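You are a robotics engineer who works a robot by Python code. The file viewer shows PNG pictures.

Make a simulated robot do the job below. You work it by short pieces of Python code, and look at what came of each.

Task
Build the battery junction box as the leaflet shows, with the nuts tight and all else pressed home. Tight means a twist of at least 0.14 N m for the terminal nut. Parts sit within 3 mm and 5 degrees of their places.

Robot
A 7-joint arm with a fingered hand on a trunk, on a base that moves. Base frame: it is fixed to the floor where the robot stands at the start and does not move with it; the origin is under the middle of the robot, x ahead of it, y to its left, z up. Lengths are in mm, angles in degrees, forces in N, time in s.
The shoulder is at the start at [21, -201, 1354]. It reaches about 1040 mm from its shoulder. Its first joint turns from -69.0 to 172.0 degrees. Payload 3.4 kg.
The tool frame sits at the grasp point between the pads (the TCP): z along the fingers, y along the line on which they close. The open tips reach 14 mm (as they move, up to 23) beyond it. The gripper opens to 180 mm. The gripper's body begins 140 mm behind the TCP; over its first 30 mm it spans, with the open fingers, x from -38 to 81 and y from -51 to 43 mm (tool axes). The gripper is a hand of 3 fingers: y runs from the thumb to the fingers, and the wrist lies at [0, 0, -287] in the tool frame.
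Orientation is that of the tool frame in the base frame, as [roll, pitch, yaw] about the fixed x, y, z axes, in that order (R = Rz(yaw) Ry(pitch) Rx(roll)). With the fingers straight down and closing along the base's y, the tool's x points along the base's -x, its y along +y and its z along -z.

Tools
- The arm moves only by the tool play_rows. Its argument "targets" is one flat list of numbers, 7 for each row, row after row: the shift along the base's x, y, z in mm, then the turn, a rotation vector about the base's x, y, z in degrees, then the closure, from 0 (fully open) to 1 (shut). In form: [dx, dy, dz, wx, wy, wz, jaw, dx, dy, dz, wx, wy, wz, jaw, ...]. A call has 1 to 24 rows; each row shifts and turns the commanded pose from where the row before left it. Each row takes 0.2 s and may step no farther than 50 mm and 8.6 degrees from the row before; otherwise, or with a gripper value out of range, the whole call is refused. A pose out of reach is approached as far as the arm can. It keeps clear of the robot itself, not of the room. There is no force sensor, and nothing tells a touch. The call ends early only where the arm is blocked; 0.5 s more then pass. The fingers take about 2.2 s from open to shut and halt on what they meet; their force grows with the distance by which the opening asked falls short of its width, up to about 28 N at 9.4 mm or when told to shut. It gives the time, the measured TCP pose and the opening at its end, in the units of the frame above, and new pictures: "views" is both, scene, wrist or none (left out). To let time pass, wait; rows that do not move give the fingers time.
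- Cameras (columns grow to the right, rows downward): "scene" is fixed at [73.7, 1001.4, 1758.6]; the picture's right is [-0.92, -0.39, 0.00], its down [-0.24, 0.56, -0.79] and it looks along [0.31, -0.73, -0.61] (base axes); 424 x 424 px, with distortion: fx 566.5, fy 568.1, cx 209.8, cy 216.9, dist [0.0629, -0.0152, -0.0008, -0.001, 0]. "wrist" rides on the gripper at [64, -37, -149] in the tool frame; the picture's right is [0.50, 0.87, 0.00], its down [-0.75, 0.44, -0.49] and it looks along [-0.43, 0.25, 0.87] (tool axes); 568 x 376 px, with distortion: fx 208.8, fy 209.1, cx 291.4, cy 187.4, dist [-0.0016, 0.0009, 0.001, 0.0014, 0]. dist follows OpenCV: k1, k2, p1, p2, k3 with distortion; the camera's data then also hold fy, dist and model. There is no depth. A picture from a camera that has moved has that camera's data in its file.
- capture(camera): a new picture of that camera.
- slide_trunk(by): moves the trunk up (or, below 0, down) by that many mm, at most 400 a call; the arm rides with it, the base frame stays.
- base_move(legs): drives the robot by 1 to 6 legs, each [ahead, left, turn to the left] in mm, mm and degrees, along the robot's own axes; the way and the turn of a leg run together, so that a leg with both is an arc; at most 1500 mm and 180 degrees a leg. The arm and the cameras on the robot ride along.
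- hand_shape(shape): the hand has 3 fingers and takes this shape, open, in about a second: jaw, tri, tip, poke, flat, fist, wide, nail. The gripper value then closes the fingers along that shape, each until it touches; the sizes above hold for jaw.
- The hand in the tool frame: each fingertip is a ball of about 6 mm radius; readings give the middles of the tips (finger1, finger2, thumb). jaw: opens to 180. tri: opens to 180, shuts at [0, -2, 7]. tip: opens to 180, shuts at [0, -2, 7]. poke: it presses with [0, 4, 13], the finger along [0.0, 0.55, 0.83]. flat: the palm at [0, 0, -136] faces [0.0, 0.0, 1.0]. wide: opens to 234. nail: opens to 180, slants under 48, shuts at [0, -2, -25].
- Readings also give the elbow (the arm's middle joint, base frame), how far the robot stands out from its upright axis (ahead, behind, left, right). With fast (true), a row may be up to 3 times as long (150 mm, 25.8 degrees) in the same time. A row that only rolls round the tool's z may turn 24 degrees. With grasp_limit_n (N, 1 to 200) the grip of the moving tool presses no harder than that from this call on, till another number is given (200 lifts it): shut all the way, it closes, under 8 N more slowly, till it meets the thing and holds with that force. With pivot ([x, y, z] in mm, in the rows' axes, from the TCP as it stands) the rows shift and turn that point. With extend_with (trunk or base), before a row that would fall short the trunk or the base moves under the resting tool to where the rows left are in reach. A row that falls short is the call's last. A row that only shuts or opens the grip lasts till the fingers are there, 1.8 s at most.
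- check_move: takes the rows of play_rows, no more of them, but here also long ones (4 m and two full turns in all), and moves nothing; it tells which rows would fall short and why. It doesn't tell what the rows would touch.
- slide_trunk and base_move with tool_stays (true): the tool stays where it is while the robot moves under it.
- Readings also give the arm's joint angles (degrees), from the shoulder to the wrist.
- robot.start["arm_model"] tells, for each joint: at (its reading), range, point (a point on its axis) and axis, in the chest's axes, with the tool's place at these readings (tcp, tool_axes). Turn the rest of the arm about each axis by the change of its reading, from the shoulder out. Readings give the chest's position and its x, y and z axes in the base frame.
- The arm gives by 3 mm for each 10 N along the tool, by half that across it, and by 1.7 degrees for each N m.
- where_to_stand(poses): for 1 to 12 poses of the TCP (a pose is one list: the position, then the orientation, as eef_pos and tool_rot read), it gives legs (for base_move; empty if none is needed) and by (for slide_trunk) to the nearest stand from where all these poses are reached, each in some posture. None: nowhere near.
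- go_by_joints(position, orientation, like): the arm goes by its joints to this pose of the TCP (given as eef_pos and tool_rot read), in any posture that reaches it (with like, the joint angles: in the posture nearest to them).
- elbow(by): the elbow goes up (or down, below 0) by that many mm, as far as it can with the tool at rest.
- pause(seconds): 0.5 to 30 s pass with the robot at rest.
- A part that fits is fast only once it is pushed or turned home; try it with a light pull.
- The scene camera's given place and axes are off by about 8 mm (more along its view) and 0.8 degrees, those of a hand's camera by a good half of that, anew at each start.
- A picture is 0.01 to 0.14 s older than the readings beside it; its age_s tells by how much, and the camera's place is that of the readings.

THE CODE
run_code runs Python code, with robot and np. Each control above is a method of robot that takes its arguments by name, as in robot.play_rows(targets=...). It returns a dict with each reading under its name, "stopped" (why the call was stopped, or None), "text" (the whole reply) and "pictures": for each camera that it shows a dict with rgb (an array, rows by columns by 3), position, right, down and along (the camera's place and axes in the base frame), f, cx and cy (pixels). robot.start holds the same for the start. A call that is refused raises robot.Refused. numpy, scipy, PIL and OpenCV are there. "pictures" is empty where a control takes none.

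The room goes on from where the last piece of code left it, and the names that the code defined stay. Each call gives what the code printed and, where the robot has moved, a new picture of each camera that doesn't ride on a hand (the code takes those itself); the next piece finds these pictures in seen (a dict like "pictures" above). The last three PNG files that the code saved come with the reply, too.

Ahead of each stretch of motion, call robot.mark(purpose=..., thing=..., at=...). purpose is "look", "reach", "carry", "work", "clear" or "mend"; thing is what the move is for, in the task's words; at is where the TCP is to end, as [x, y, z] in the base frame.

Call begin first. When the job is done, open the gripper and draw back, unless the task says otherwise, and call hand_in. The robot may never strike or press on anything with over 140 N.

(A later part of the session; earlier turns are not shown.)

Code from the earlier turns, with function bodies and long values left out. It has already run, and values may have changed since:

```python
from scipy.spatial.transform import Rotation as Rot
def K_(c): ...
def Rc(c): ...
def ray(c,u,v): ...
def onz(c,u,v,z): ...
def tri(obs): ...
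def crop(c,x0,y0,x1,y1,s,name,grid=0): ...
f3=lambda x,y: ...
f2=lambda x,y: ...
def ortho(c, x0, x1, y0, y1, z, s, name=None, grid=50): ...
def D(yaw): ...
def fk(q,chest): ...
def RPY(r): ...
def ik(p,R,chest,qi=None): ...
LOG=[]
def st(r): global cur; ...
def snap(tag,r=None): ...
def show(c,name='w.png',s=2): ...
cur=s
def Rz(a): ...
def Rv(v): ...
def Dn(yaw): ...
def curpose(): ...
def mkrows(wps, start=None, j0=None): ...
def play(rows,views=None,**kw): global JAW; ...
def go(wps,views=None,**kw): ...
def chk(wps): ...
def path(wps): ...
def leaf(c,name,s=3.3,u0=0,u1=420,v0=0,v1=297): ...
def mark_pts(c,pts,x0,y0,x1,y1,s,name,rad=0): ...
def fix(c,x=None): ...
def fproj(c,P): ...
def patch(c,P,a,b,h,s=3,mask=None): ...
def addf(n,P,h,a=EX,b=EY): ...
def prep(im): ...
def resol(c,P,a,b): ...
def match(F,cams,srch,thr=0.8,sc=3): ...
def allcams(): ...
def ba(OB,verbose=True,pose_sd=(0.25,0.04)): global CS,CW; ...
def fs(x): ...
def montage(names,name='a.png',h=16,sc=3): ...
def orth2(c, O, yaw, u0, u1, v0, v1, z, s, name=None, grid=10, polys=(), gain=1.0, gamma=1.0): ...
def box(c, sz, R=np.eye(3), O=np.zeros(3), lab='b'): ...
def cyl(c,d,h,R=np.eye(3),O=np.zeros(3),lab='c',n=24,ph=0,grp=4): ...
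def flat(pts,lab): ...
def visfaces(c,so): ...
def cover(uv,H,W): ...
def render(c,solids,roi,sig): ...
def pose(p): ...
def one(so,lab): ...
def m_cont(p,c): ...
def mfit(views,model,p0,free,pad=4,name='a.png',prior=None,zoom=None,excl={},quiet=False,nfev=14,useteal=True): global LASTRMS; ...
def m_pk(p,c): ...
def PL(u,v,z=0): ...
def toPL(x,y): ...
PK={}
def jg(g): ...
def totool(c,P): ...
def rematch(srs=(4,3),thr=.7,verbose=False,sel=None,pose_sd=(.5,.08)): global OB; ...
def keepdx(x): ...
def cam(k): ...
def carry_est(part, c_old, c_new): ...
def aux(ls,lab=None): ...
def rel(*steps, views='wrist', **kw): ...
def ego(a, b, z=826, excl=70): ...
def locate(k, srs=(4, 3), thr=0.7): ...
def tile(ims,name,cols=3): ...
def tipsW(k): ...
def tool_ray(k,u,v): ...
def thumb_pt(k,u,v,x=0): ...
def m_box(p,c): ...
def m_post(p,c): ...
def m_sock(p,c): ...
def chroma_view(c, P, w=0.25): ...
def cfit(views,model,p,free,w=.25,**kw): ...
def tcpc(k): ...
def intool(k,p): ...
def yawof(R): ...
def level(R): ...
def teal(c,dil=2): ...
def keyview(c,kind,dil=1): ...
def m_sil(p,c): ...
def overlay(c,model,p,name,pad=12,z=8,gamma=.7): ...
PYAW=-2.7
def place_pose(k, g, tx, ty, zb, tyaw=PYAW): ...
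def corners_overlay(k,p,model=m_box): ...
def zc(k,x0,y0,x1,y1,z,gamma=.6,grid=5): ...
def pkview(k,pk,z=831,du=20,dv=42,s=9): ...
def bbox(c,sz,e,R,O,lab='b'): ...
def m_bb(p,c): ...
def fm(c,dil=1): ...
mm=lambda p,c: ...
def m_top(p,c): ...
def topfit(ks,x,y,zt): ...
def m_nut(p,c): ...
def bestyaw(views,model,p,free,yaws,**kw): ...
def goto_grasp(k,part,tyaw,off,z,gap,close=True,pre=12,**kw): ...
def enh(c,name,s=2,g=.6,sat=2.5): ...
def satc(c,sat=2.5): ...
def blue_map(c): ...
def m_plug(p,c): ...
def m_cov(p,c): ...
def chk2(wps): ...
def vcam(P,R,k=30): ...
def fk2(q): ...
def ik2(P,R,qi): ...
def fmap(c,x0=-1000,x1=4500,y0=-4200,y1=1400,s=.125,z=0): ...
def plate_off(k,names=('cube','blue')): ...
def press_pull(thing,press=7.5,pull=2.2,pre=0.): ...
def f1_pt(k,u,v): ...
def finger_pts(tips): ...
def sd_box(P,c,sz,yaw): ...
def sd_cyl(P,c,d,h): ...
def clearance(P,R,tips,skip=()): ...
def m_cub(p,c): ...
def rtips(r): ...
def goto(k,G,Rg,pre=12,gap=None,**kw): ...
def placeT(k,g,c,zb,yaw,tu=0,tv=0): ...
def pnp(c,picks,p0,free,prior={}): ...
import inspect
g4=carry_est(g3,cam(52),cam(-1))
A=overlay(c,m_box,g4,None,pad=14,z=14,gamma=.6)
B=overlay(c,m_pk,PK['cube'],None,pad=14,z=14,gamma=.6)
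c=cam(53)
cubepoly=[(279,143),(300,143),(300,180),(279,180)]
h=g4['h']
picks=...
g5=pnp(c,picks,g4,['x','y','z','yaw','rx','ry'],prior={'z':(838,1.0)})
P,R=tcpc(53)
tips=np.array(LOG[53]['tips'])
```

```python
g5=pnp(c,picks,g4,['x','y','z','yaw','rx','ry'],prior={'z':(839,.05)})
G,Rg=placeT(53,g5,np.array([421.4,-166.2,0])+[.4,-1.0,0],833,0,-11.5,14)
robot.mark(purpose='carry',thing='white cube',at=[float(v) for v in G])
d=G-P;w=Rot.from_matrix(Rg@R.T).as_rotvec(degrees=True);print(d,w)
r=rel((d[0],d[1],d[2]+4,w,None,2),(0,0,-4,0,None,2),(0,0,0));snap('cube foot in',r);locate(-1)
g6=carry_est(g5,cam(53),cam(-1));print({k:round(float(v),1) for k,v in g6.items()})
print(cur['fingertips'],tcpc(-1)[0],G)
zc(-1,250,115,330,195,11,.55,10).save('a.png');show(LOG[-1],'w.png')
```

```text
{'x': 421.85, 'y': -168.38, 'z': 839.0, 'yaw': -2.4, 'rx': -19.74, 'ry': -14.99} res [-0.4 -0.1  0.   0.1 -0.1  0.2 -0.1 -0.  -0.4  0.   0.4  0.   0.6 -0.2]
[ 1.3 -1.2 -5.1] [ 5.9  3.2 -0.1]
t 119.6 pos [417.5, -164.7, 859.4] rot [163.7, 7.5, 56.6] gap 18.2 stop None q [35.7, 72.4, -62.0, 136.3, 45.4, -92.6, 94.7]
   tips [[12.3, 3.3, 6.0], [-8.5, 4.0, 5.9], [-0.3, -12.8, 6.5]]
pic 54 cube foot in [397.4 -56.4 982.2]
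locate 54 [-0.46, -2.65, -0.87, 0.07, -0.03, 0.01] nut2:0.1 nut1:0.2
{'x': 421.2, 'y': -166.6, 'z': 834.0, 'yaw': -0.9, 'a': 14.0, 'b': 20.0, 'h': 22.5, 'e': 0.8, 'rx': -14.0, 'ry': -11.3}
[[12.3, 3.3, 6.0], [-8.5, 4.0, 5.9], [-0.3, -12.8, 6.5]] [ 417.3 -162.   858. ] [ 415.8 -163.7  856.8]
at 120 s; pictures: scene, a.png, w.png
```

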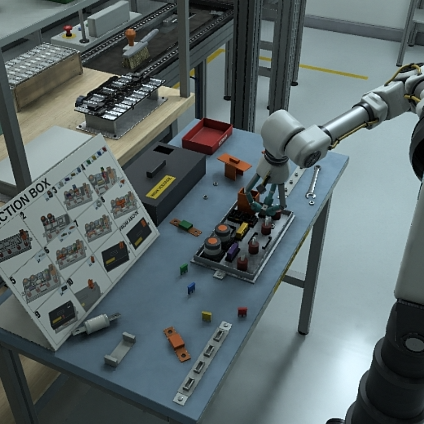

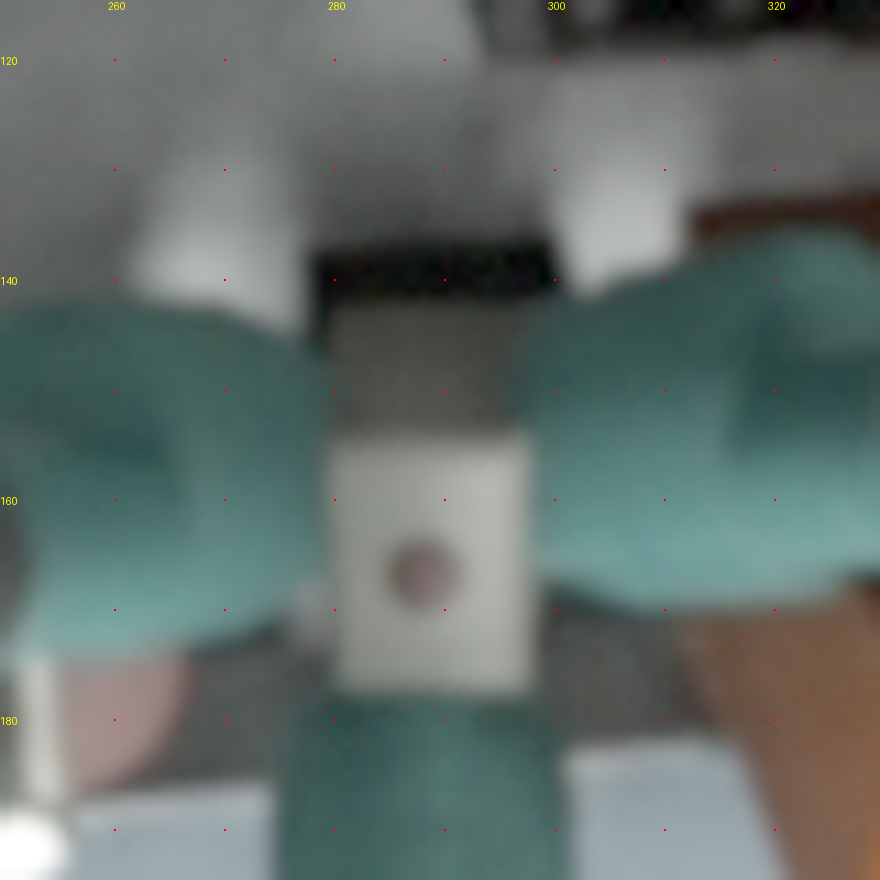

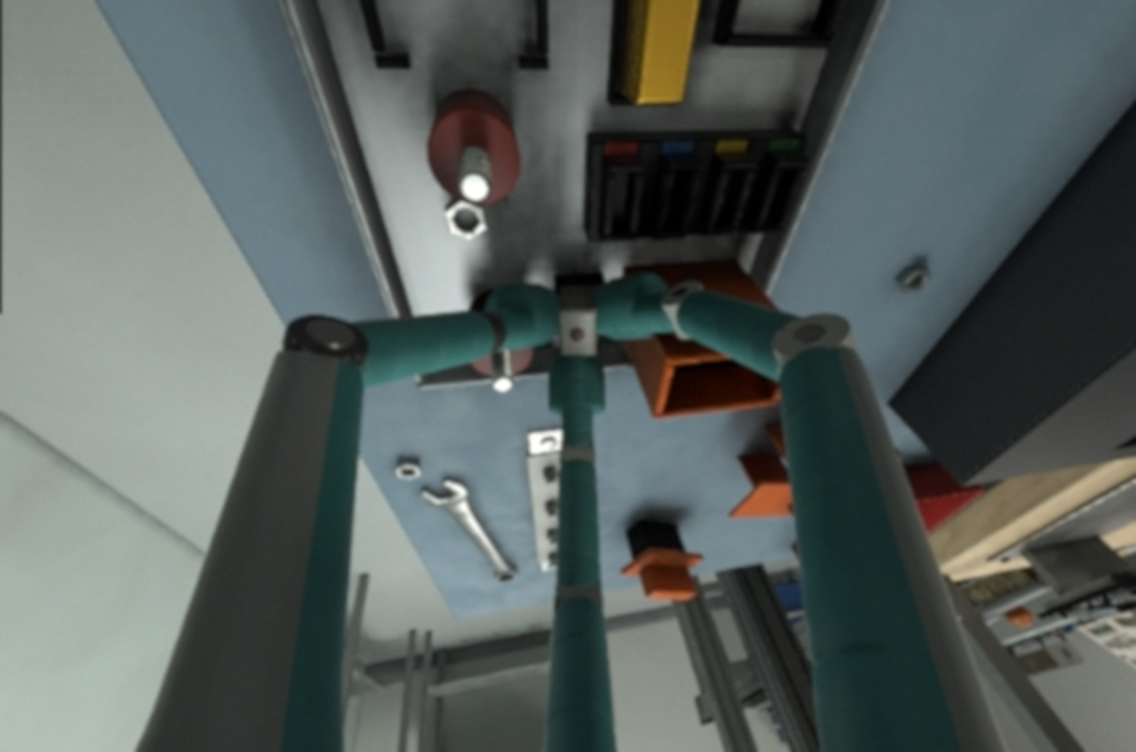

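```python
c=cam(54);ego(53,54)
pk4=mfit([fm(c)],m_pk,PK['cube'],['x','y'],name='b.png',pad=3,excl={0:[[(279.5,141.5),(300,141.5),(300,180),(279.5,180)]]})
picks4=[((-7,10,h),(279.5,154.2)),((7,10,h),(298.1,154.0)),((7,-10,h),(298.1,177.5)),((-7,-10,h),(280.0,177.6)),((-7,10,0),(279.7,142.2)),((0,0,h),(288.0,166.6))]
P,R=tcpc(54);tips=np.array(LOG[54]['tips'])
for z0 in (830,832,834,836):
    g=pnp(c,picks4,g6,['x','y','z','yaw','rx','ry'],prior={'z':(z0,.05)});Rp,O=pose(g);print(((tips@R.T+P-O)@Rp).round(1).tolist(),'corners',[(Rp@[a,b,0]+O-[pk4['x'],pk4['y'],0]).round(1).tolist() for a,b in ((-7,10),(7,10),(7,-10),(-7,-10))])
print(clearance(P,R,tips))
tile([zc(k,268,128,310,160,16,.4,0) for k in (52,53,54)],'a.png',2)
```

```text
ego 53->54 TCP shift [1.34, -0.18, -0.44] turn [4.64, 4.32, -0.09] n 114 med 0.86
x=421.62(0.19) y=-166.88(0.19) rms 8.52
{'x': 420.5, 'y': -167.2, 'z': 830.01, 'yaw': -2.28, 'rx': -9.72, 'ry': -8.82} res [-0.1  0.4 -0.1  0.4 -0.7 -0.6  0.1 -0.5  0.1  0.5  0.7 -0.5]
[[10.1, 8.7, 22.1], [0.3, -9.6, 23.5], [-10.1, 5.7, 21.3]] corners [[-7.5, 9.7, 827.3], [6.3, 9.3, 829.4], [5.3, -10.3, 832.8], [-8.6, -10.0, 830.6]]
{'x': 420.29, 'y': -165.71, 'z': 832.0, 'yaw': -2.13, 'rx': -9.9, 'ry': -9.07} res [-0.3  0.3 -0.   0.3 -0.5 -0.4  0.  -0.2  0.1  0.3  0.7 -0.4]
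[[10.1, 7.5, 19.8], [0.3, -10.8, 21.2], [-10.1, 4.6, 19.2]] corners [[-7.7, 11.2, 829.2], [6.1, 10.8, 831.4], [5.1, -8.8, 834.8], [-8.7, -8.5, 832.6]]
{'x': 420.1, 'y': -164.22, 'z': 834.0, 'yaw': -1.98, 'rx': -10.1, 'ry': -9.34} res [-0.4  0.1  0.1  0.1 -0.4 -0.1 -0.1  0.   0.   0.1  0.7 -0.3]
[[10.1, 6.3, 17.5], [0.3, -12.0, 19.0], [-10.1, 3.4, 17.0]] corners [[-7.9, 12.6, 831.1], [5.9, 12.4, 833.4], [4.9, -7.3, 836.9], [-8.9, -7.0, 834.6]]
{'x': 419.9, 'y': -162.74, 'z': 836.0, 'yaw': -1.82, 'rx': -10.31, 'ry': -9.61} res [-0.6 -0.   0.2 -0.  -0.2  0.2 -0.2  0.3  0.  -0.1  0.7 -0.2]
[[10.1, 5.1, 15.3], [0.3, -13.1, 16.7], [-10.1, 2.3, 14.8]] corners [[-8.2, 14.1, 833.1], [5.6, 13.9, 835.4], [4.7, -5.8, 838.9], [-9.1, -5.6, 836.6]]
[('post4', np.float64(4.559141471222737)), ('socket', np.float64(5.391201305198943)), ('stud4', np.float64(12.81512695754294))]
at 120 s; pictures: b.png, a.png
```

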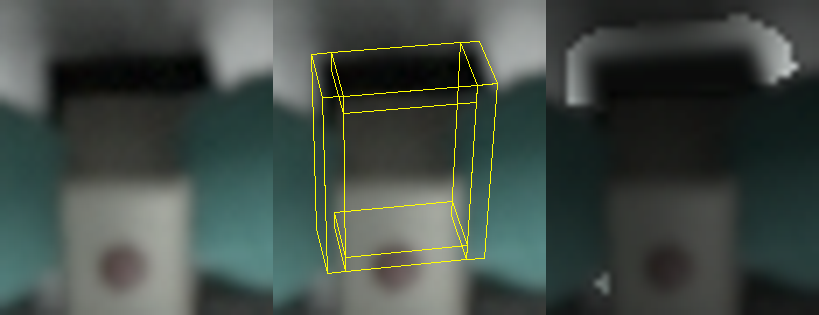

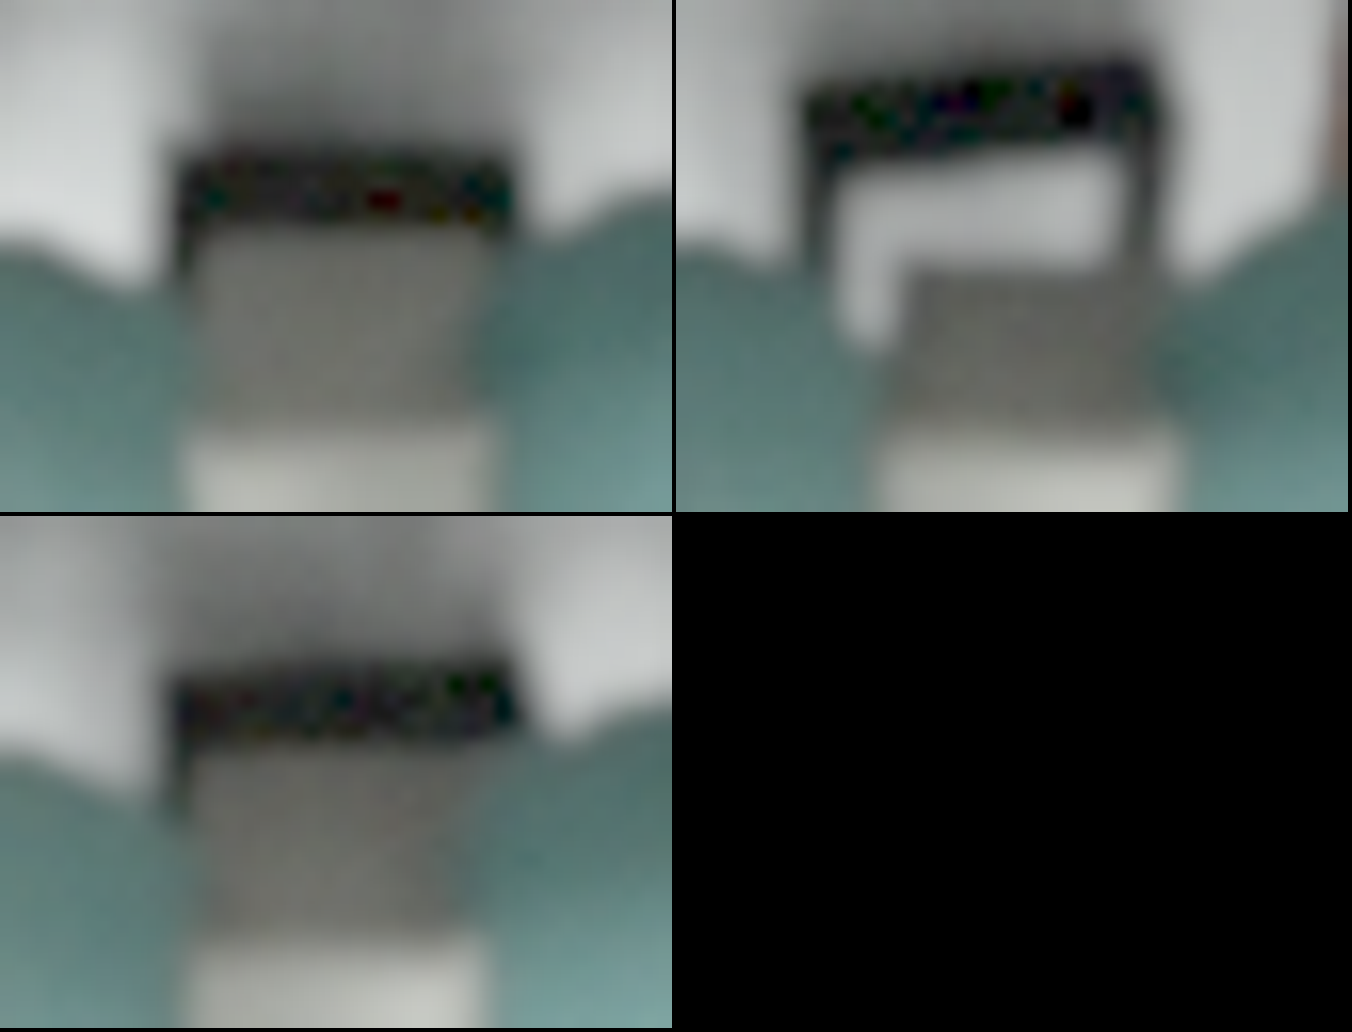

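```python
robot.mark(purpose='carry',thing='white cube',at=[418.,-166.,857.])
r=rel((0.4,-1.3,-2.0,0,None,2),(0,0,0));snap('cube deeper',r);ego(-2,-1)
tile([zc(k,262,128,318,184,12,.45,0) for k in (54,55)],'a.png',2)
```

```text
t 120.3 pos [417.7, -165.1, 859.0] rot [163.7, 7.7, 56.7] gap 18.4 stop None q [35.6, 72.5, -62.0, 136.2, 45.3, -92.3, 94.5]
   tips [[12.3, 3.3, 6.0], [-8.5, 4.0, 5.9], [0.7, -14.0, 6.2]]
pic 55 cube deeper [397.9 -54.8 982.6]
ego 54->55 TCP shift [0.19, -0.36, -0.42] turn [0.03, -0.07, 0.09] n 105 med 0.07
at 120 s; pictures: scene, a.png
```

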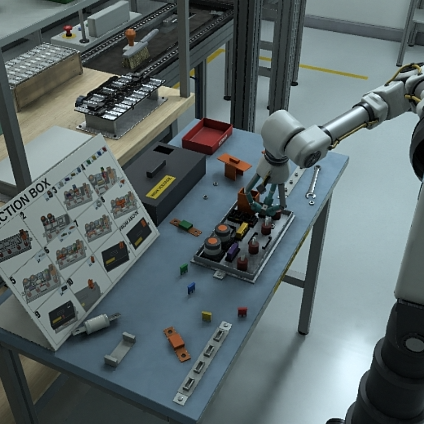

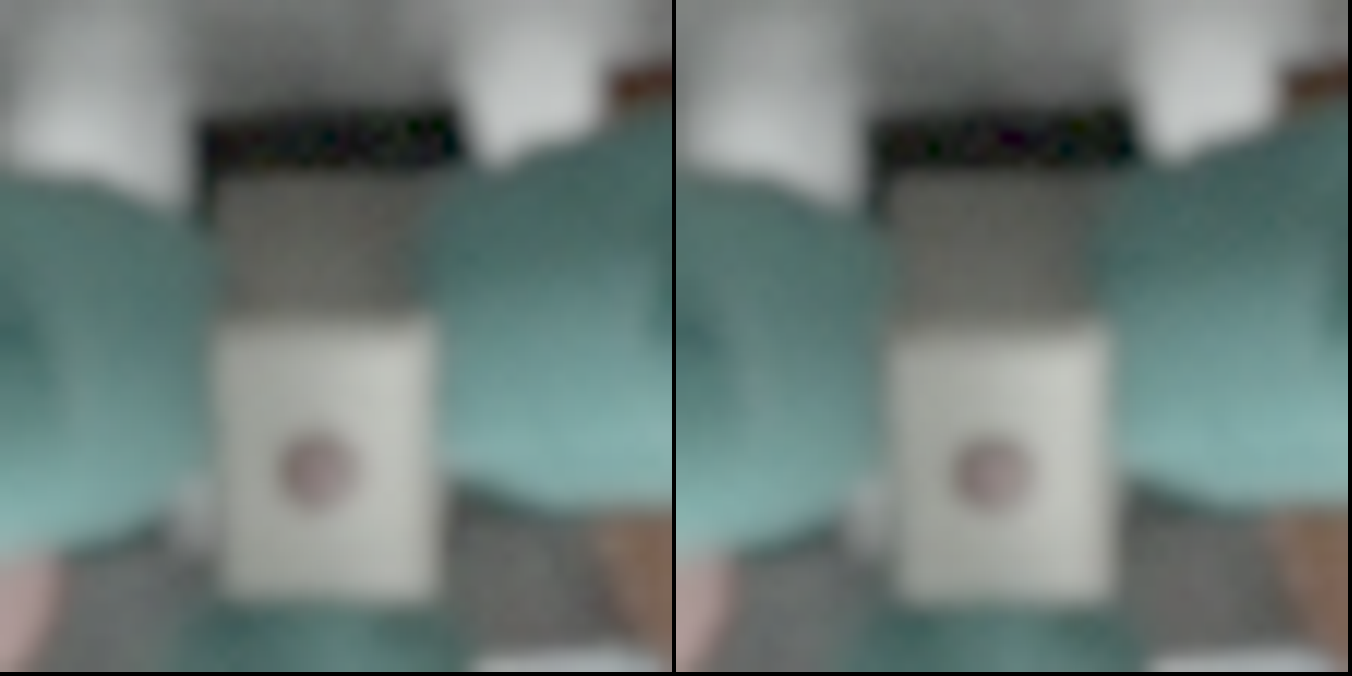

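```python
robot.mark(purpose='carry',thing='white cube',at=[418.5,-166.,860.])
r=rel((0.6,0,3.5,0,None,2),(0,0,0));snap('cube unloaded',r);ego(-2,-1)
tile([zc(k,262,128,318,184,12,.45,0) for k in (55,56)],'a.png',2)
```

```text
t 121.0 pos [417.8, -165.0, 859.5] rot [164.0, 7.6, 56.8] gap 18.3 stop None q [35.7, 72.4, -61.9, 136.2, 45.7, -92.6, 94.4]
   tips [[12.3, 3.3, 6.0], [-8.5, 4.0, 5.9], [0.7, -14.0, 6.2]]
pic 56 cube unloaded [398.4 -54.9 982.1]
ego 55->56 TCP shift [0.13, 0.05, 0.5] turn [-0.01, 0.16, 0.03] n 104 med 0.07
at 121 s; pictures: scene, a.png
```

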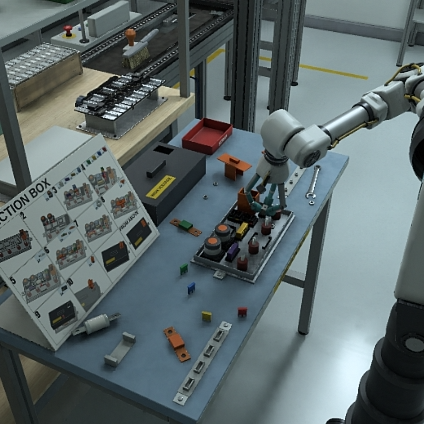

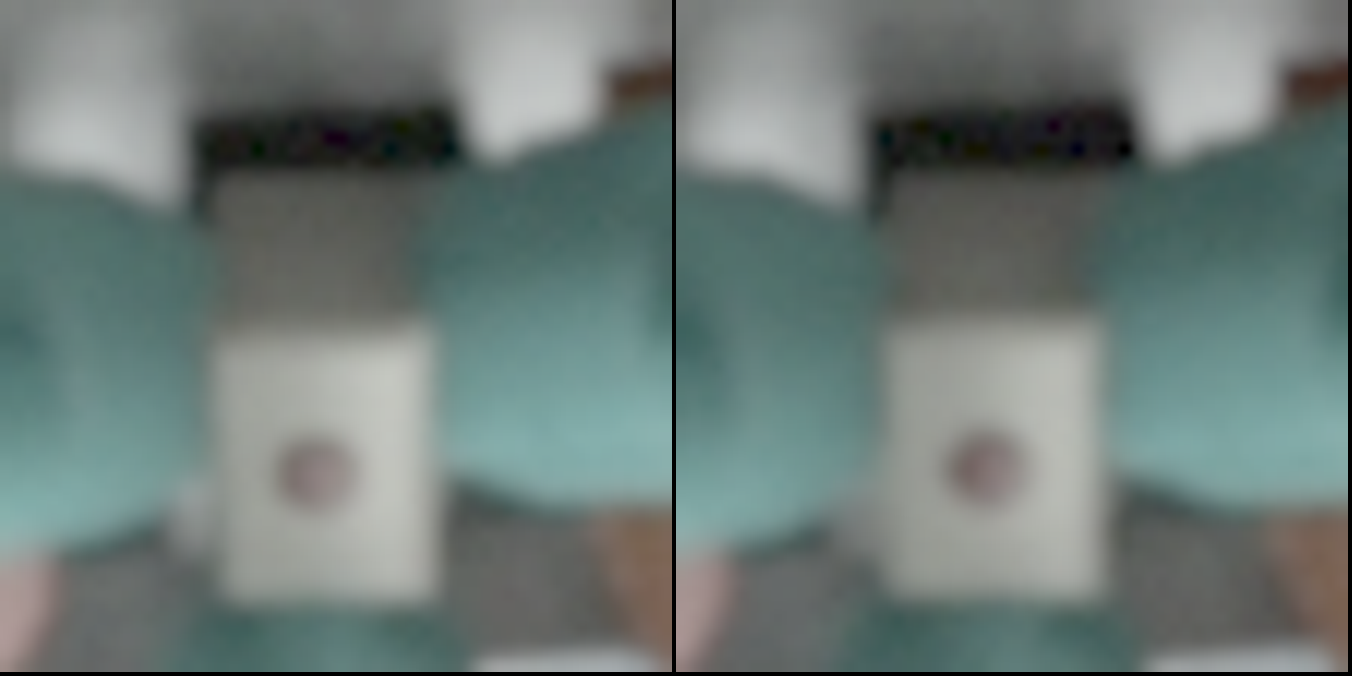

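```python
robot.mark(purpose='carry',thing='white cube',at=[416.5,-164.,859.])
w=np.array([-4.,-3.3,0]);lev=np.array([-3,3,25.]);d=Rv(w)@lev-lev+[-1.6,1.9,0.6];print(d)
r=rel((d[0],d[1],d[2],w,None,2),(0,0,0));snap('cube leaned more',r);ego(-2,-1)
tile([zc(k,262,124,318,184,12,.45,0) for k in (56,57)],'a.png',2)
for k in range(52,58): print(k,LOG[k]['eef'],LOG[k]['rot'])
```

```text
[-3.   3.6  0.1]
t 122.1 pos [416.0, -163.3, 858.7] rot [158.9, 9.4, 55.6] gap 17.9 stop None q [34.5, 70.5, -64.3, 138.0, 37.9, -96.5, 97.9]
   tips [[11.4, 5.4, 5.8], [-9.5, 3.7, 7.0], [-0.3, -13.4, 6.4]]
pic 57 cube leaned more [389.4 -45.1 975. ]
ego 56->57 TCP shift [-1.36, 2.02, -0.27] turn [-4.66, -2.77, -0.36] n 106 med 0.80
52 [ 420.1 -163.4  863. ] [167.8   8.6  60.5]
53 [ 416.8 -163.9  863.2] [157.7  10.8  55.3]
54 [ 417.5 -164.7  859.4] [163.7   7.5  56.6]
55 [ 417.7 -165.1  859. ] [163.7   7.7  56.7]
56 [ 417.8 -165.   859.5] [164.    7.6  56.8]
57 [ 416.  -163.3  858.7] [158.9   9.4  55.6]
at 122 s; pictures: scene, a.png
```

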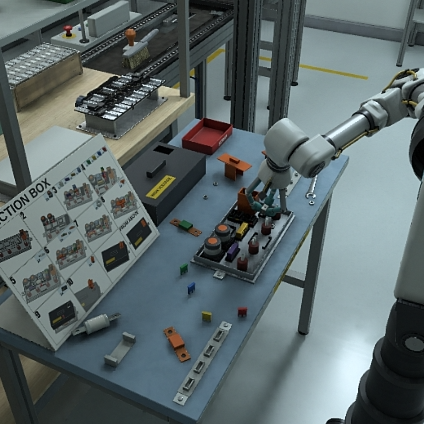

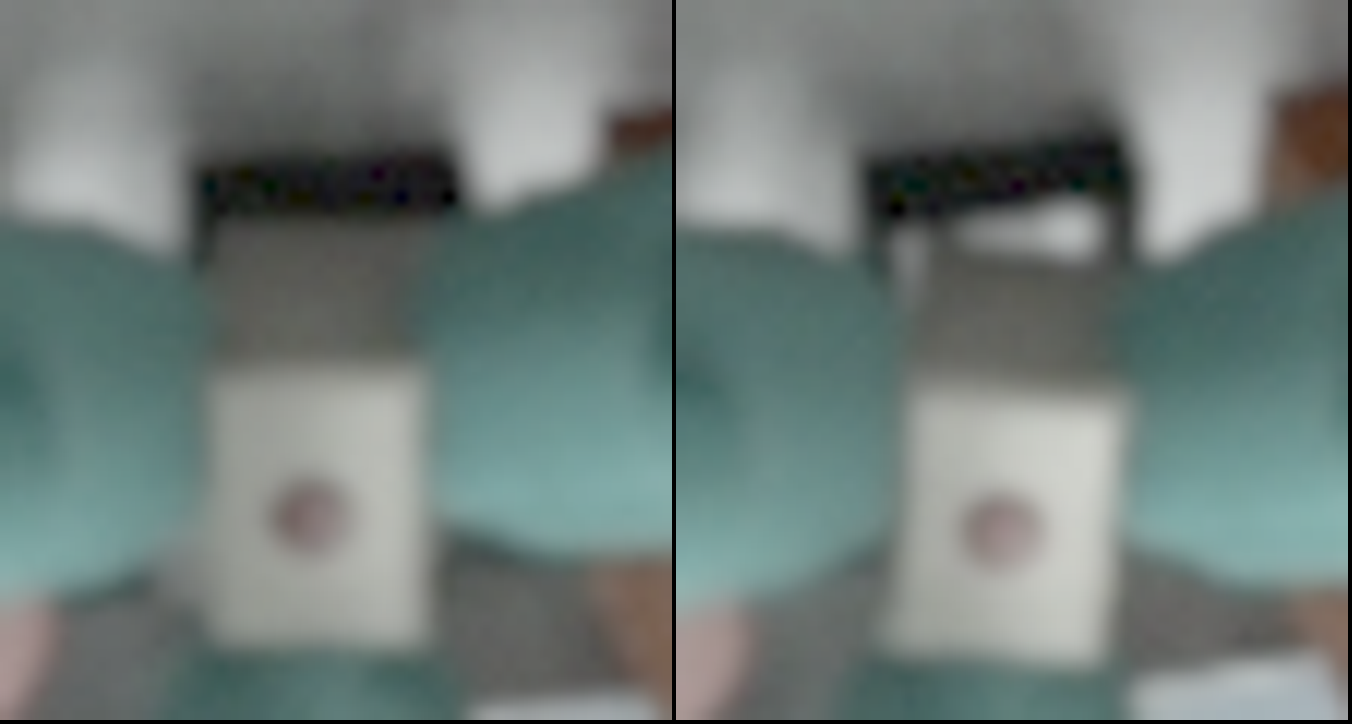

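```python
locate(57);c=cam(57)
# pocket from picked corners of its black band (bleed allowed for): outer foot of the near wall, inner rim edge
def pkfit(c,picks,p0):
    return pnp(c,picks,p0,['x','y'])
p0=dict(x=421.5,y=-166.5,z=0,yaw=PYAW)
pk7=pkfit(c,[((-10.2,13.1,825.3),(276.6,136.0)),((10.2,13.1,825.3),(299.3,133.8)),((-7.8,10.7,832.8),(280.3,143.2)),((7.8,10.7,832.8),(296.8,140.8))],p0)
picks7=[((-7,10,h),(280.9,155.8)),((7,10,h),(299.0,156.8)),((7,-10,h),(297.3,178.7)),((-7,-10,h),(279.0,177.3)),((-7,10,0),(281.8,143.5)),((7,10,0),(297.5,144.7)),((0,0,h),(288.7,167.9))]
P,R=tcpc(57);tips=np.array(LOG[57]['tips']);print(P,clearance(P,R,tips))
for z0 in (831,833,835,837):
    g=pnp(c,picks7,g6,['x','y','z','yaw','rx','ry'],prior={'z':(z0,.05)});Rp,O=pose(g);print(((tips@R.T+P-O)@Rp).round(1).tolist(),'corners',[(Rz(-PYAW)@(Rp@[a,b,0]+O-[pk7['x'],pk7['y'],0])).round(1).tolist() for a,b in ((-7,10),(7,10),(7,-10),(-7,-10))])
zc(57,268,126,312,186,16,.5,2).save('a.png')
```

```text
locate 57 [-0.13, -2.4, 0.77, 0.08, -0.02, 0.05] nut2:0.1 nut1:0.3
{'x': 420.59, 'y': -165.77} res [-1.2 -0.1 -0.2 -0.4 -0.3  0.2  1.7  0.5]
[ 416.4 -162.1  856.3] [('post4', np.float64(3.625182337710604)), ('socket', np.float64(4.840122668335092)), ('stud4', np.float64(12.125182337710605))]
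{'x': 420.88, 'y': -169.58, 'z': 831.0, 'yaw': -6.56, 'rx': -11.88, 'ry': -13.96} res [-0.1 -0.1  0.   0.1 -0.7  0.   0.5  0.4 -0.3  0.   0.4 -0.1  0.3 -0.3]
[[10.9, 8.8, 20.2], [0.4, -9.4, 20.7], [-11.1, 6.3, 19.6]] corners [[-5.4, 6.2, 827.3], [8.2, 5.7, 830.6], [6.4, -13.8, 834.7], [-7.2, -13.3, 831.4]]
{'x': 420.45, 'y': -167.96, 'z': 833.0, 'yaw': -6.59, 'rx': -12.36, 'ry': -14.04} res [-0.3 -0.3  0.2 -0.1 -0.6  0.3  0.4  0.7 -0.4 -0.1  0.5 -0.2  0.3 -0.2]
[[11.0, 7.5, 17.9], [0.5, -10.6, 18.3], [-11.0, 5.0, 17.3]] corners [[-5.9, 7.8, 829.2], [7.7, 7.3, 832.6], [5.8, -12.2, 836.8], [-7.7, -11.6, 833.4]]
{'x': 420.02, 'y': -166.34, 'z': 834.99, 'yaw': -6.61, 'rx': -12.86, 'ry': -14.12} res [-0.4 -0.5  0.4 -0.2 -0.5  0.6  0.2  1.  -0.5 -0.2  0.7 -0.3  0.3 -0.1]
[[11.1, 6.3, 15.6], [0.6, -11.9, 15.8], [-10.9, 3.8, 15.0]] corners [[-6.4, 9.4, 831.1], [7.2, 8.9, 834.5], [5.3, -10.6, 838.9], [-8.3, -10.0, 835.5]]
{'x': 419.59, 'y': -164.72, 'z': 836.99, 'yaw': -6.64, 'rx': -13.38, 'ry': -14.2} res [-0.6 -0.7  0.5 -0.4 -0.3  1.   0.1  1.3 -0.6 -0.4  0.8 -0.4  0.3 -0. ]
[[11.2, 5.1, 13.2], [0.7, -13.0, 13.3], [-10.8, 2.6, 12.6]] corners [[-6.9, 11.0, 833.0], [6.7, 10.4, 836.4], [4.8, -8.9, 841.0], [-8.8, -8.4, 837.6]]
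at 122 s; pictures: a.png
```

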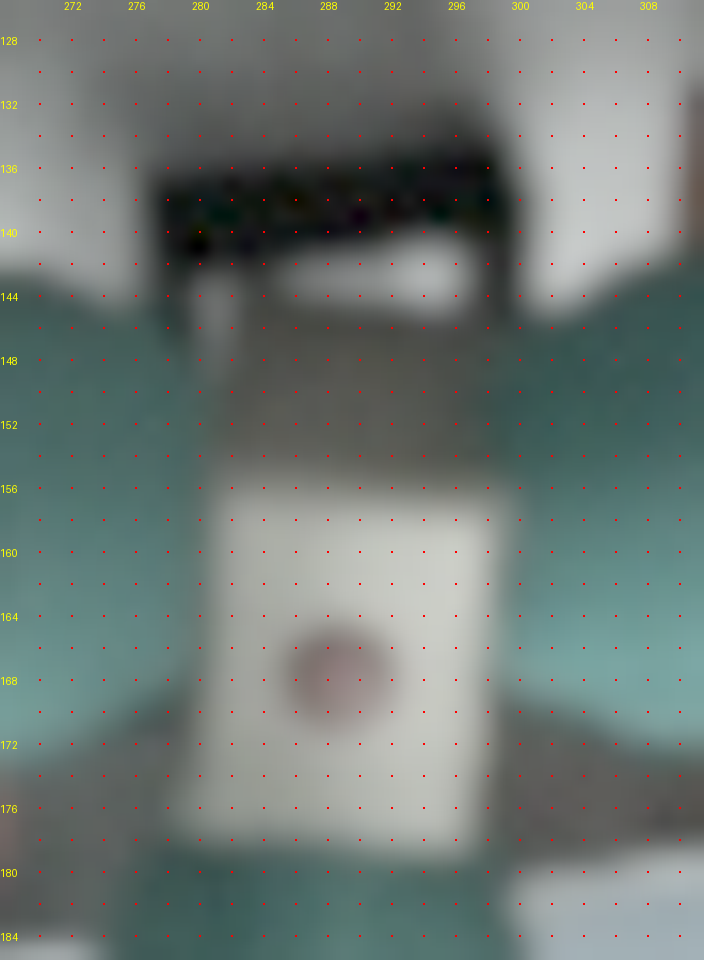

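```python
robot.mark(purpose='carry',thing='white cube',at=[416.5,-161.5,856.])
g7=pnp(c,picks7,g6,['x','y','z','yaw','rx','ry'],prior={'z':(833,.05)});Rp,O=pose(g7)
w=Rp[:,2]*4.0;lev=P-O;d=Rv(w)@lev-lev+[0.3,1.6,0.2];print(d,w)
r=rel((d[0],d[1],d[2],w,None,2),(0.4,-0.1,-2.8,0,None,2),(0,0,0));snap('cube sunk',r);ego(-2,-1)
tile([zc(k,262,124,318,184,12,.45,0) for k in (57,58)],'a.png',2)
```

```text
{'x': 420.45, 'y': -167.96, 'z': 833.0, 'yaw': -6.59, 'rx': -12.36, 'ry': -14.04} res [-0.3 -0.3  0.2 -0.1 -0.6  0.3  0.4  0.7 -0.4 -0.1  0.5 -0.2  0.3 -0.2]
[0.3 1.7 0.2] [-0.9  1.   3.8]
t 123.3 pos [417.7, -164.0, 858.0] rot [158.9, 10.5, 59.3] gap 17.3 stop None q [34.4, 70.5, -65.0, 138.1, 36.6, -96.1, 94.5]
   tips [[9.0, 7.8, 6.0], [-10.2, 4.9, 6.1], [-0.1, -11.9, 5.9]]
pic 58 cube sunk [385.1 -44.  971.1]
ego 57->58 TCP shift [0.46, 0.62, -2.2] turn [-0.79, 0.4, 3.68] n 116 med 0.39
at 123 s; pictures: scene, a.png
```

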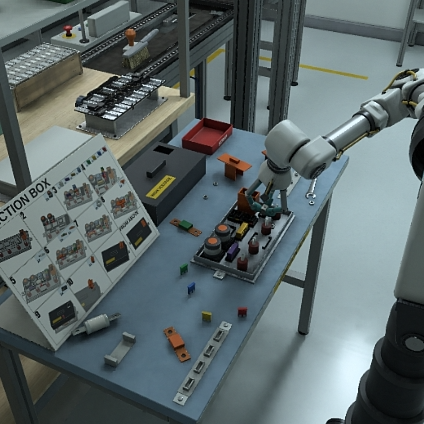

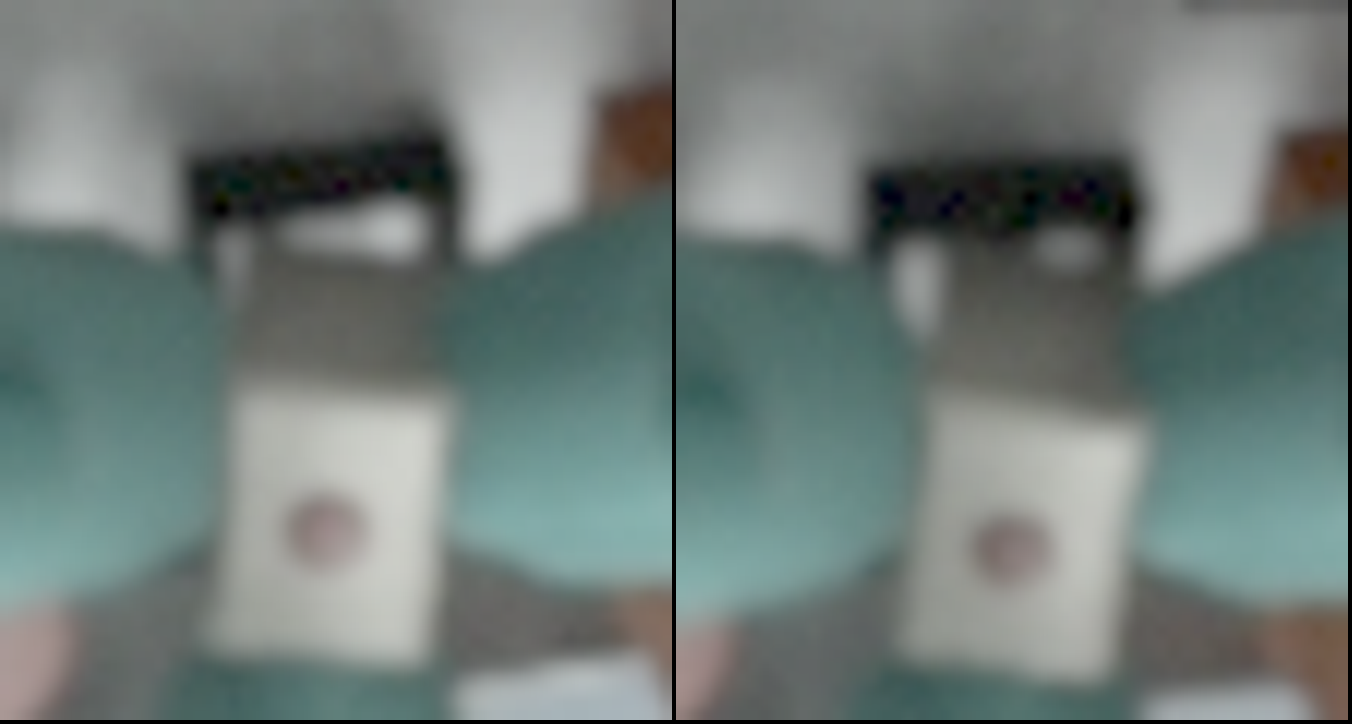

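```python
locate(58);c=cam(58)
T=lambda x,y:((x-676)/12+261.5,y/12+123.5)
pk8=pkfit(c,[((-10.0,13.1,825.3),(276.9,136.8)),((10.0,13.1,825.3),(299.3,136.0)),((-7.7,10.7,832.8),(279.3,143.6)),((7.7,10.7,832.8),(297.8,142.9))],p0)
picks8=[((-7,10,h),T(928,395)),((7,10,h),T(1148,418)),((7,-10,h),T(1115,683)),((-7,-10,h),T(897,657)),((-7,10,0),T(945,232)),((7,10,0),T(1135,262)),((0,0,h),T(1013,548))]
P,R=tcpc(58);tips=np.array(LOG[58]['tips']);print(P,clearance(P,R,tips))
def rep(c,picks,g0,pk,zs):
  for z0 in zs:
    g=pnp(c,picks,g0,['x','y','z','yaw','rx','ry'],prior={'z':(z0,.05)});Rp,O=pose(g);print(((tips@R.T+P-O)@Rp).round(1).tolist(),'corners',[(Rz(-PYAW)@(Rp@[a,b,0]+O-[pk['x'],pk['y'],0])).round(1).tolist() for a,b in ((-7,10),(7,10),(7,-10),(-7,-10))])
rep(c,picks8,g7,pk8,(829,831,833,835))
zc(58,268,126,312,186,16,.5,2).save('a.png')
```

```text
locate 58 [-0.57, -1.3, 0.79, 0.06, -0.07, -0.0] nut2:0.1 stripb:0.2
{'x': 420.99, 'y': -166.17} res [-1.1 -0.4 -0.1 -0.6  0.8  0.7  0.5  0.4]
[ 417.3 -163.7  856.2] [('socket', np.float64(2.630326331667516)), ('post4', np.float64(2.6594337990264334)), ('stud4', np.float64(10.840510448495287))]
{'x': 424.36, 'y': -170.6, 'z': 829.01, 'yaw': -4.17, 'rx': -9.92, 'ry': -14.86} res [ 0.1  0.4 -0.3  0.4 -0.9 -0.9  0.5 -0.4 -0.2  0.7  0.2  0.   0.6 -0.6]
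[[10.5, 5.7, 22.2], [0.2, -10.6, 24.6], [-11.2, 5.2, 22.5]] corners [[-2.7, 5.6, 825.5], [10.8, 5.6, 829.1], [9.9, -14.1, 832.5], [-3.7, -14.1, 828.9]]
{'x': 423.81, 'y': -168.91, 'z': 831.0, 'yaw': -4.19, 'rx': -10.36, 'ry': -14.94} res [-0.1  0.3 -0.1  0.3 -0.8 -0.6  0.3 -0.1 -0.3  0.6  0.3 -0.1  0.6 -0.5]
[[10.6, 4.3, 19.9], [0.3, -12.0, 22.1], [-11.1, 3.8, 20.2]] corners [[-3.3, 7.2, 827.4], [10.2, 7.2, 831.0], [9.2, -12.4, 834.6], [-4.3, -12.4, 831.0]]
{'x': 423.27, 'y': -167.23, 'z': 833.0, 'yaw': -4.22, 'rx': -10.82, 'ry': -15.02} res [-0.2  0.1  0.1  0.2 -0.7 -0.3  0.2  0.2 -0.4  0.4  0.5 -0.2  0.5 -0.4]
[[10.7, 2.9, 17.5], [0.4, -13.4, 19.6], [-11.0, 2.4, 17.9]] corners [[-3.9, 8.9, 829.3], [9.6, 8.9, 832.9], [8.6, -10.8, 836.7], [-4.9, -10.8, 833.1]]
{'x': 422.72, 'y': -165.55, 'z': 835.0, 'yaw': -4.24, 'rx': -11.3, 'ry': -15.11} res [-0.4 -0.1  0.3  0.  -0.6  0.1 -0.   0.5 -0.5  0.3  0.7 -0.3  0.5 -0.3]
[[10.8, 1.5, 15.2], [0.5, -14.8, 17.2], [-10.8, 1.1, 15.5]] corners [[-4.5, 10.5, 831.2], [9.0, 10.5, 834.9], [7.9, -9.1, 838.7], [-5.6, -9.1, 835.1]]
at 123 s; pictures: a.png
```

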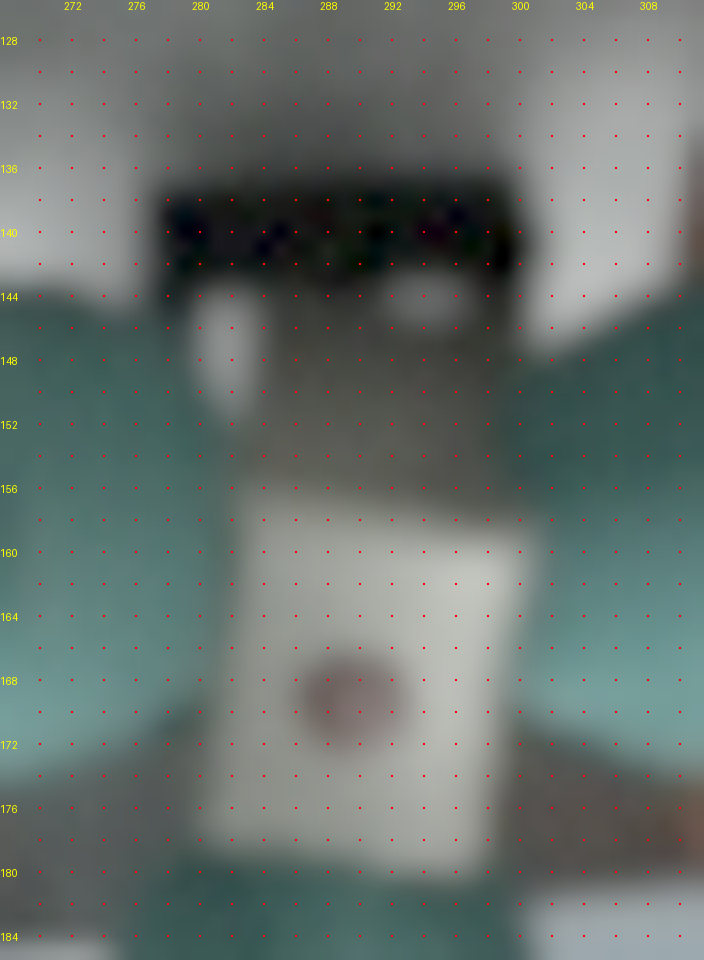

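```python
g8=pnp(c,picks8,g7,['x','y','z','yaw','rx','ry'],prior={'z':(833,.05)})
for tu,tv in ((-15,11),(-13,13),(-12,15),(-14,15)):
    G,Rg=placeT(58,g8,np.array([pk8['x'],pk8['y'],0])+[.2,-.4,0],830.5,0,tu,tv);print(tu,tv,(G-P).round(1),[(n,round(d,1)) for n,d in clearance(G,Rg,rtips(11.5))])
G,Rg=placeT(58,g8,np.array([pk8['x'],pk8['y'],0])+[0,-.3,0],833.3,0,-14,13)
d=G-P;w=Rot.from_matrix(Rg@R.T).as_rotvec(degrees=True);print(d,w)
robot.mark(purpose='carry',thing='white cube',at=[float(v) for v in G])
r=rel((d[0],d[1],d[2],w,None,2),(0.2,-0.1,-2.5,0,None,2),(0,0,0));snap('cube sunk 2',r);ego(-2,-1)
tile([zc(k,262,124,318,184,12,.45,0) for k in (58,59)],'a.png',2)
```

```text
{'x': 423.27, 'y': -167.23, 'z': 833.0, 'yaw': -4.22, 'rx': -10.82, 'ry': -15.02} res [-0.2  0.1  0.1  0.2 -0.7 -0.3  0.2  0.2 -0.4  0.4  0.5 -0.2  0.5 -0.4]
-15 11 [-2.1  0.6 -2.5] [('post4', np.float64(1.0)), ('socket', np.float64(6.8)), ('stud4', np.float64(9.5))]
-13 13 [-1.3  1.4 -2.4] [('post4', np.float64(2.2)), ('socket', np.float64(5.9)), ('stud4', np.float64(10.7))]
-12 15 [-0.8  2.2 -2.5] [('post4', np.float64(3.1)), ('socket', np.float64(5.7)), ('stud4', np.float64(11.6))]
-14 15 [-1.6  2.2 -2.7] [('post4', np.float64(2.5)), ('socket', np.float64(6.7)), ('stud4', np.float64(11.0))]
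[-1.9  1.5  0.3] [-2.1  1.1  1.1]
t 124.4 pos [416.4, -162.7, 857.5] rot [158.9, 12.8, 60.4] gap 17.8 stop None q [35.1, 68.7, -65.8, 137.6, 36.1, -99.1, 93.1]
   tips [[11.1, 7.9, 6.0], [-10.0, 7.1, 6.9], [0.5, -11.2, 4.1]]
pic 59 cube sunk 2 [384.8 -38.7 966.8]
ego 58->59 TCP shift [-0.87, 0.66, -2.75] turn [-1.43, 0.6, 1.12] n 117 med 0.29
at 124 s; pictures: scene, a.png
```

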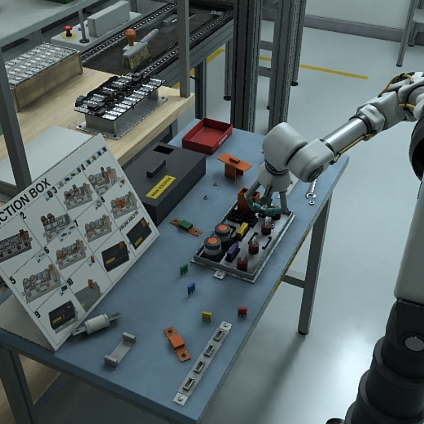

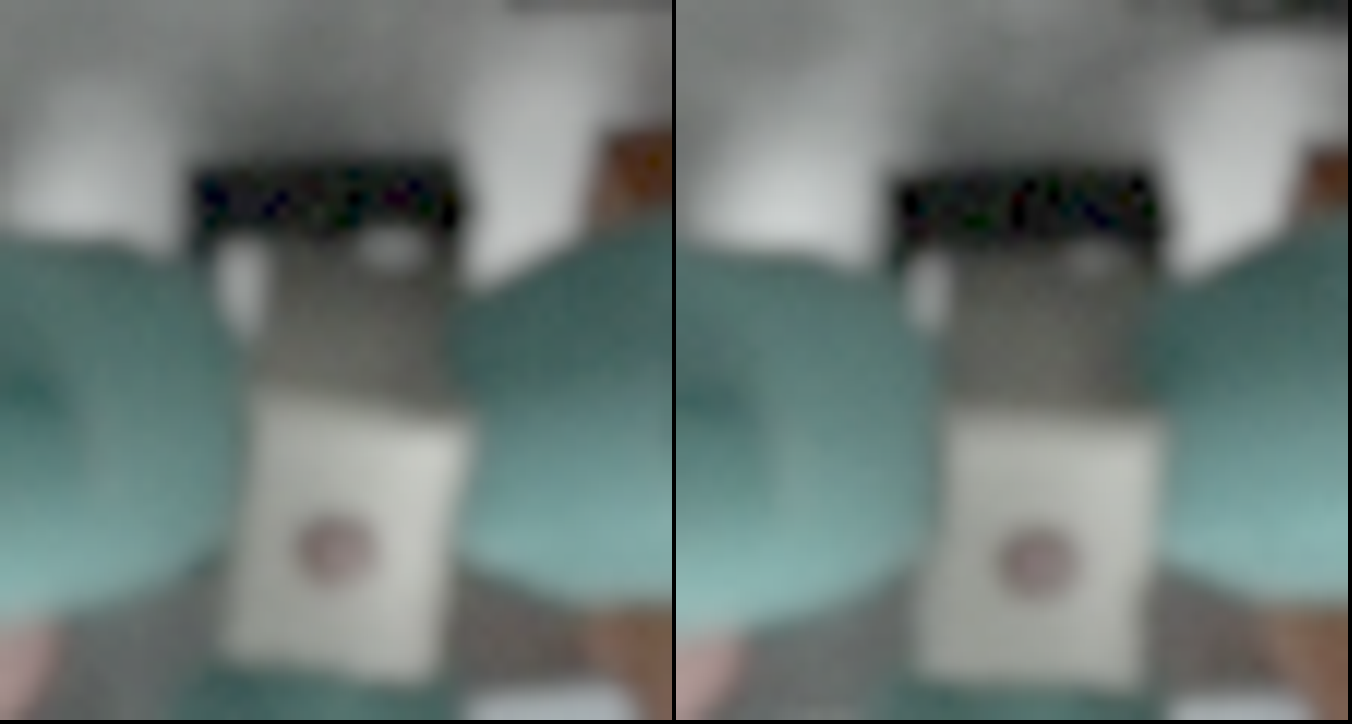

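```python
locate(59);c=cam(59)
pk9=pkfit(c,[((-10.0,13.1,825.3),(278.9,137.3)),((10.0,13.1,825.3),(301.5,136.7)),((-7.7,10.7,832.8),(281.0,144.8)),((7.7,10.7,832.8),(299.8,144.2))],p0)
picks9=[((-7,10,h),T(945,415)),((7,10,h),T(1165,418)),((7,-10,h),T(1143,690)),((-7,-10,h),T(918,682)),((-7,10,0),T(948,240)),((7,10,0),T(1138,262)),((0,0,h),T(1038,563))]
P,R=tcpc(59);tips=np.array(LOG[59]['tips']);print(P,clearance(P,R,tips))
rep(c,picks9,g8,pk9,(829,831,833,835))
zc(59,268,126,312,186,16,.5,2).save('a.png');show(LOG[59])
```

```text
locate 59 [-0.46, -0.64, 1.15, 0.2, -0.15, -0.03] nut2:0.6 stripb:0.2 pc1:0.4 pc9:0.8
{'x': 421.41, 'y': -166.19} res [-1.  -0.4 -0.3 -0.2  0.9  0.3  0.4  0.4]
[ 415.9 -162.9  855.7] [('post4', np.float64(2.9044388786244104)), ('socket', np.float64(4.216287459209613)), ('stud4', np.float64(11.13034041261771))]
{'x': 424.03, 'y': -170.52, 'z': 829.01, 'yaw': -0.83, 'rx': -11.68, 'ry': -10.84} res [ 0.1  0.3 -0.2  1.  -1.1 -1.1  1.  -1.2 -0.3  1.1  0.1  0.2  0.3 -0.8]
[[9.1, 7.4, 22.2], [-0.8, -11.2, 23.9], [-12.7, 6.4, 23.5]] corners [[-4.2, 5.2, 825.7], [9.6, 5.9, 828.3], [9.8, -13.6, 832.3], [-3.9, -14.4, 829.7]]
{'x': 423.46, 'y': -168.71, 'z': 831.01, 'yaw': -0.85, 'rx': -12.12, 'ry': -10.92} res [-0.1  0.2 -0.1  0.9 -0.9 -0.8  0.8 -0.9 -0.4  0.9  0.3  0.   0.3 -0.7]
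[[9.3, 5.9, 19.8], [-0.6, -12.7, 21.4], [-12.5, 4.9, 21.2]] corners [[-4.8, 7.0, 827.6], [8.9, 7.7, 830.2], [9.2, -11.8, 834.4], [-4.6, -12.6, 831.8]]
{'x': 422.89, 'y': -166.9, 'z': 833.01, 'yaw': -0.86, 'rx': -12.58, 'ry': -11.0} res [-0.2  0.   0.1  0.7 -0.8 -0.5  0.7 -0.6 -0.5  0.8  0.4 -0.1  0.3 -0.6]
[[9.5, 4.4, 17.4], [-0.4, -14.2, 18.9], [-12.3, 3.4, 18.8]] corners [[-5.4, 8.8, 829.5], [8.3, 9.5, 832.2], [8.5, -10.0, 836.5], [-5.2, -10.8, 833.8]]
{'x': 422.33, 'y': -165.1, 'z': 835.0, 'yaw': -0.88, 'rx': -13.07, 'ry': -11.09} res [-0.4 -0.1  0.3  0.6 -0.6 -0.1  0.5 -0.2 -0.6  0.6  0.6 -0.3  0.3 -0.5]
[[9.7, 3.0, 15.0], [-0.2, -15.6, 16.3], [-12.1, 2.0, 16.5]] corners [[-6.1, 10.5, 831.4], [7.6, 11.2, 834.1], [7.8, -8.2, 838.6], [-5.9, -9.0, 835.9]]
at 124 s; pictures: a.png, w.png
```

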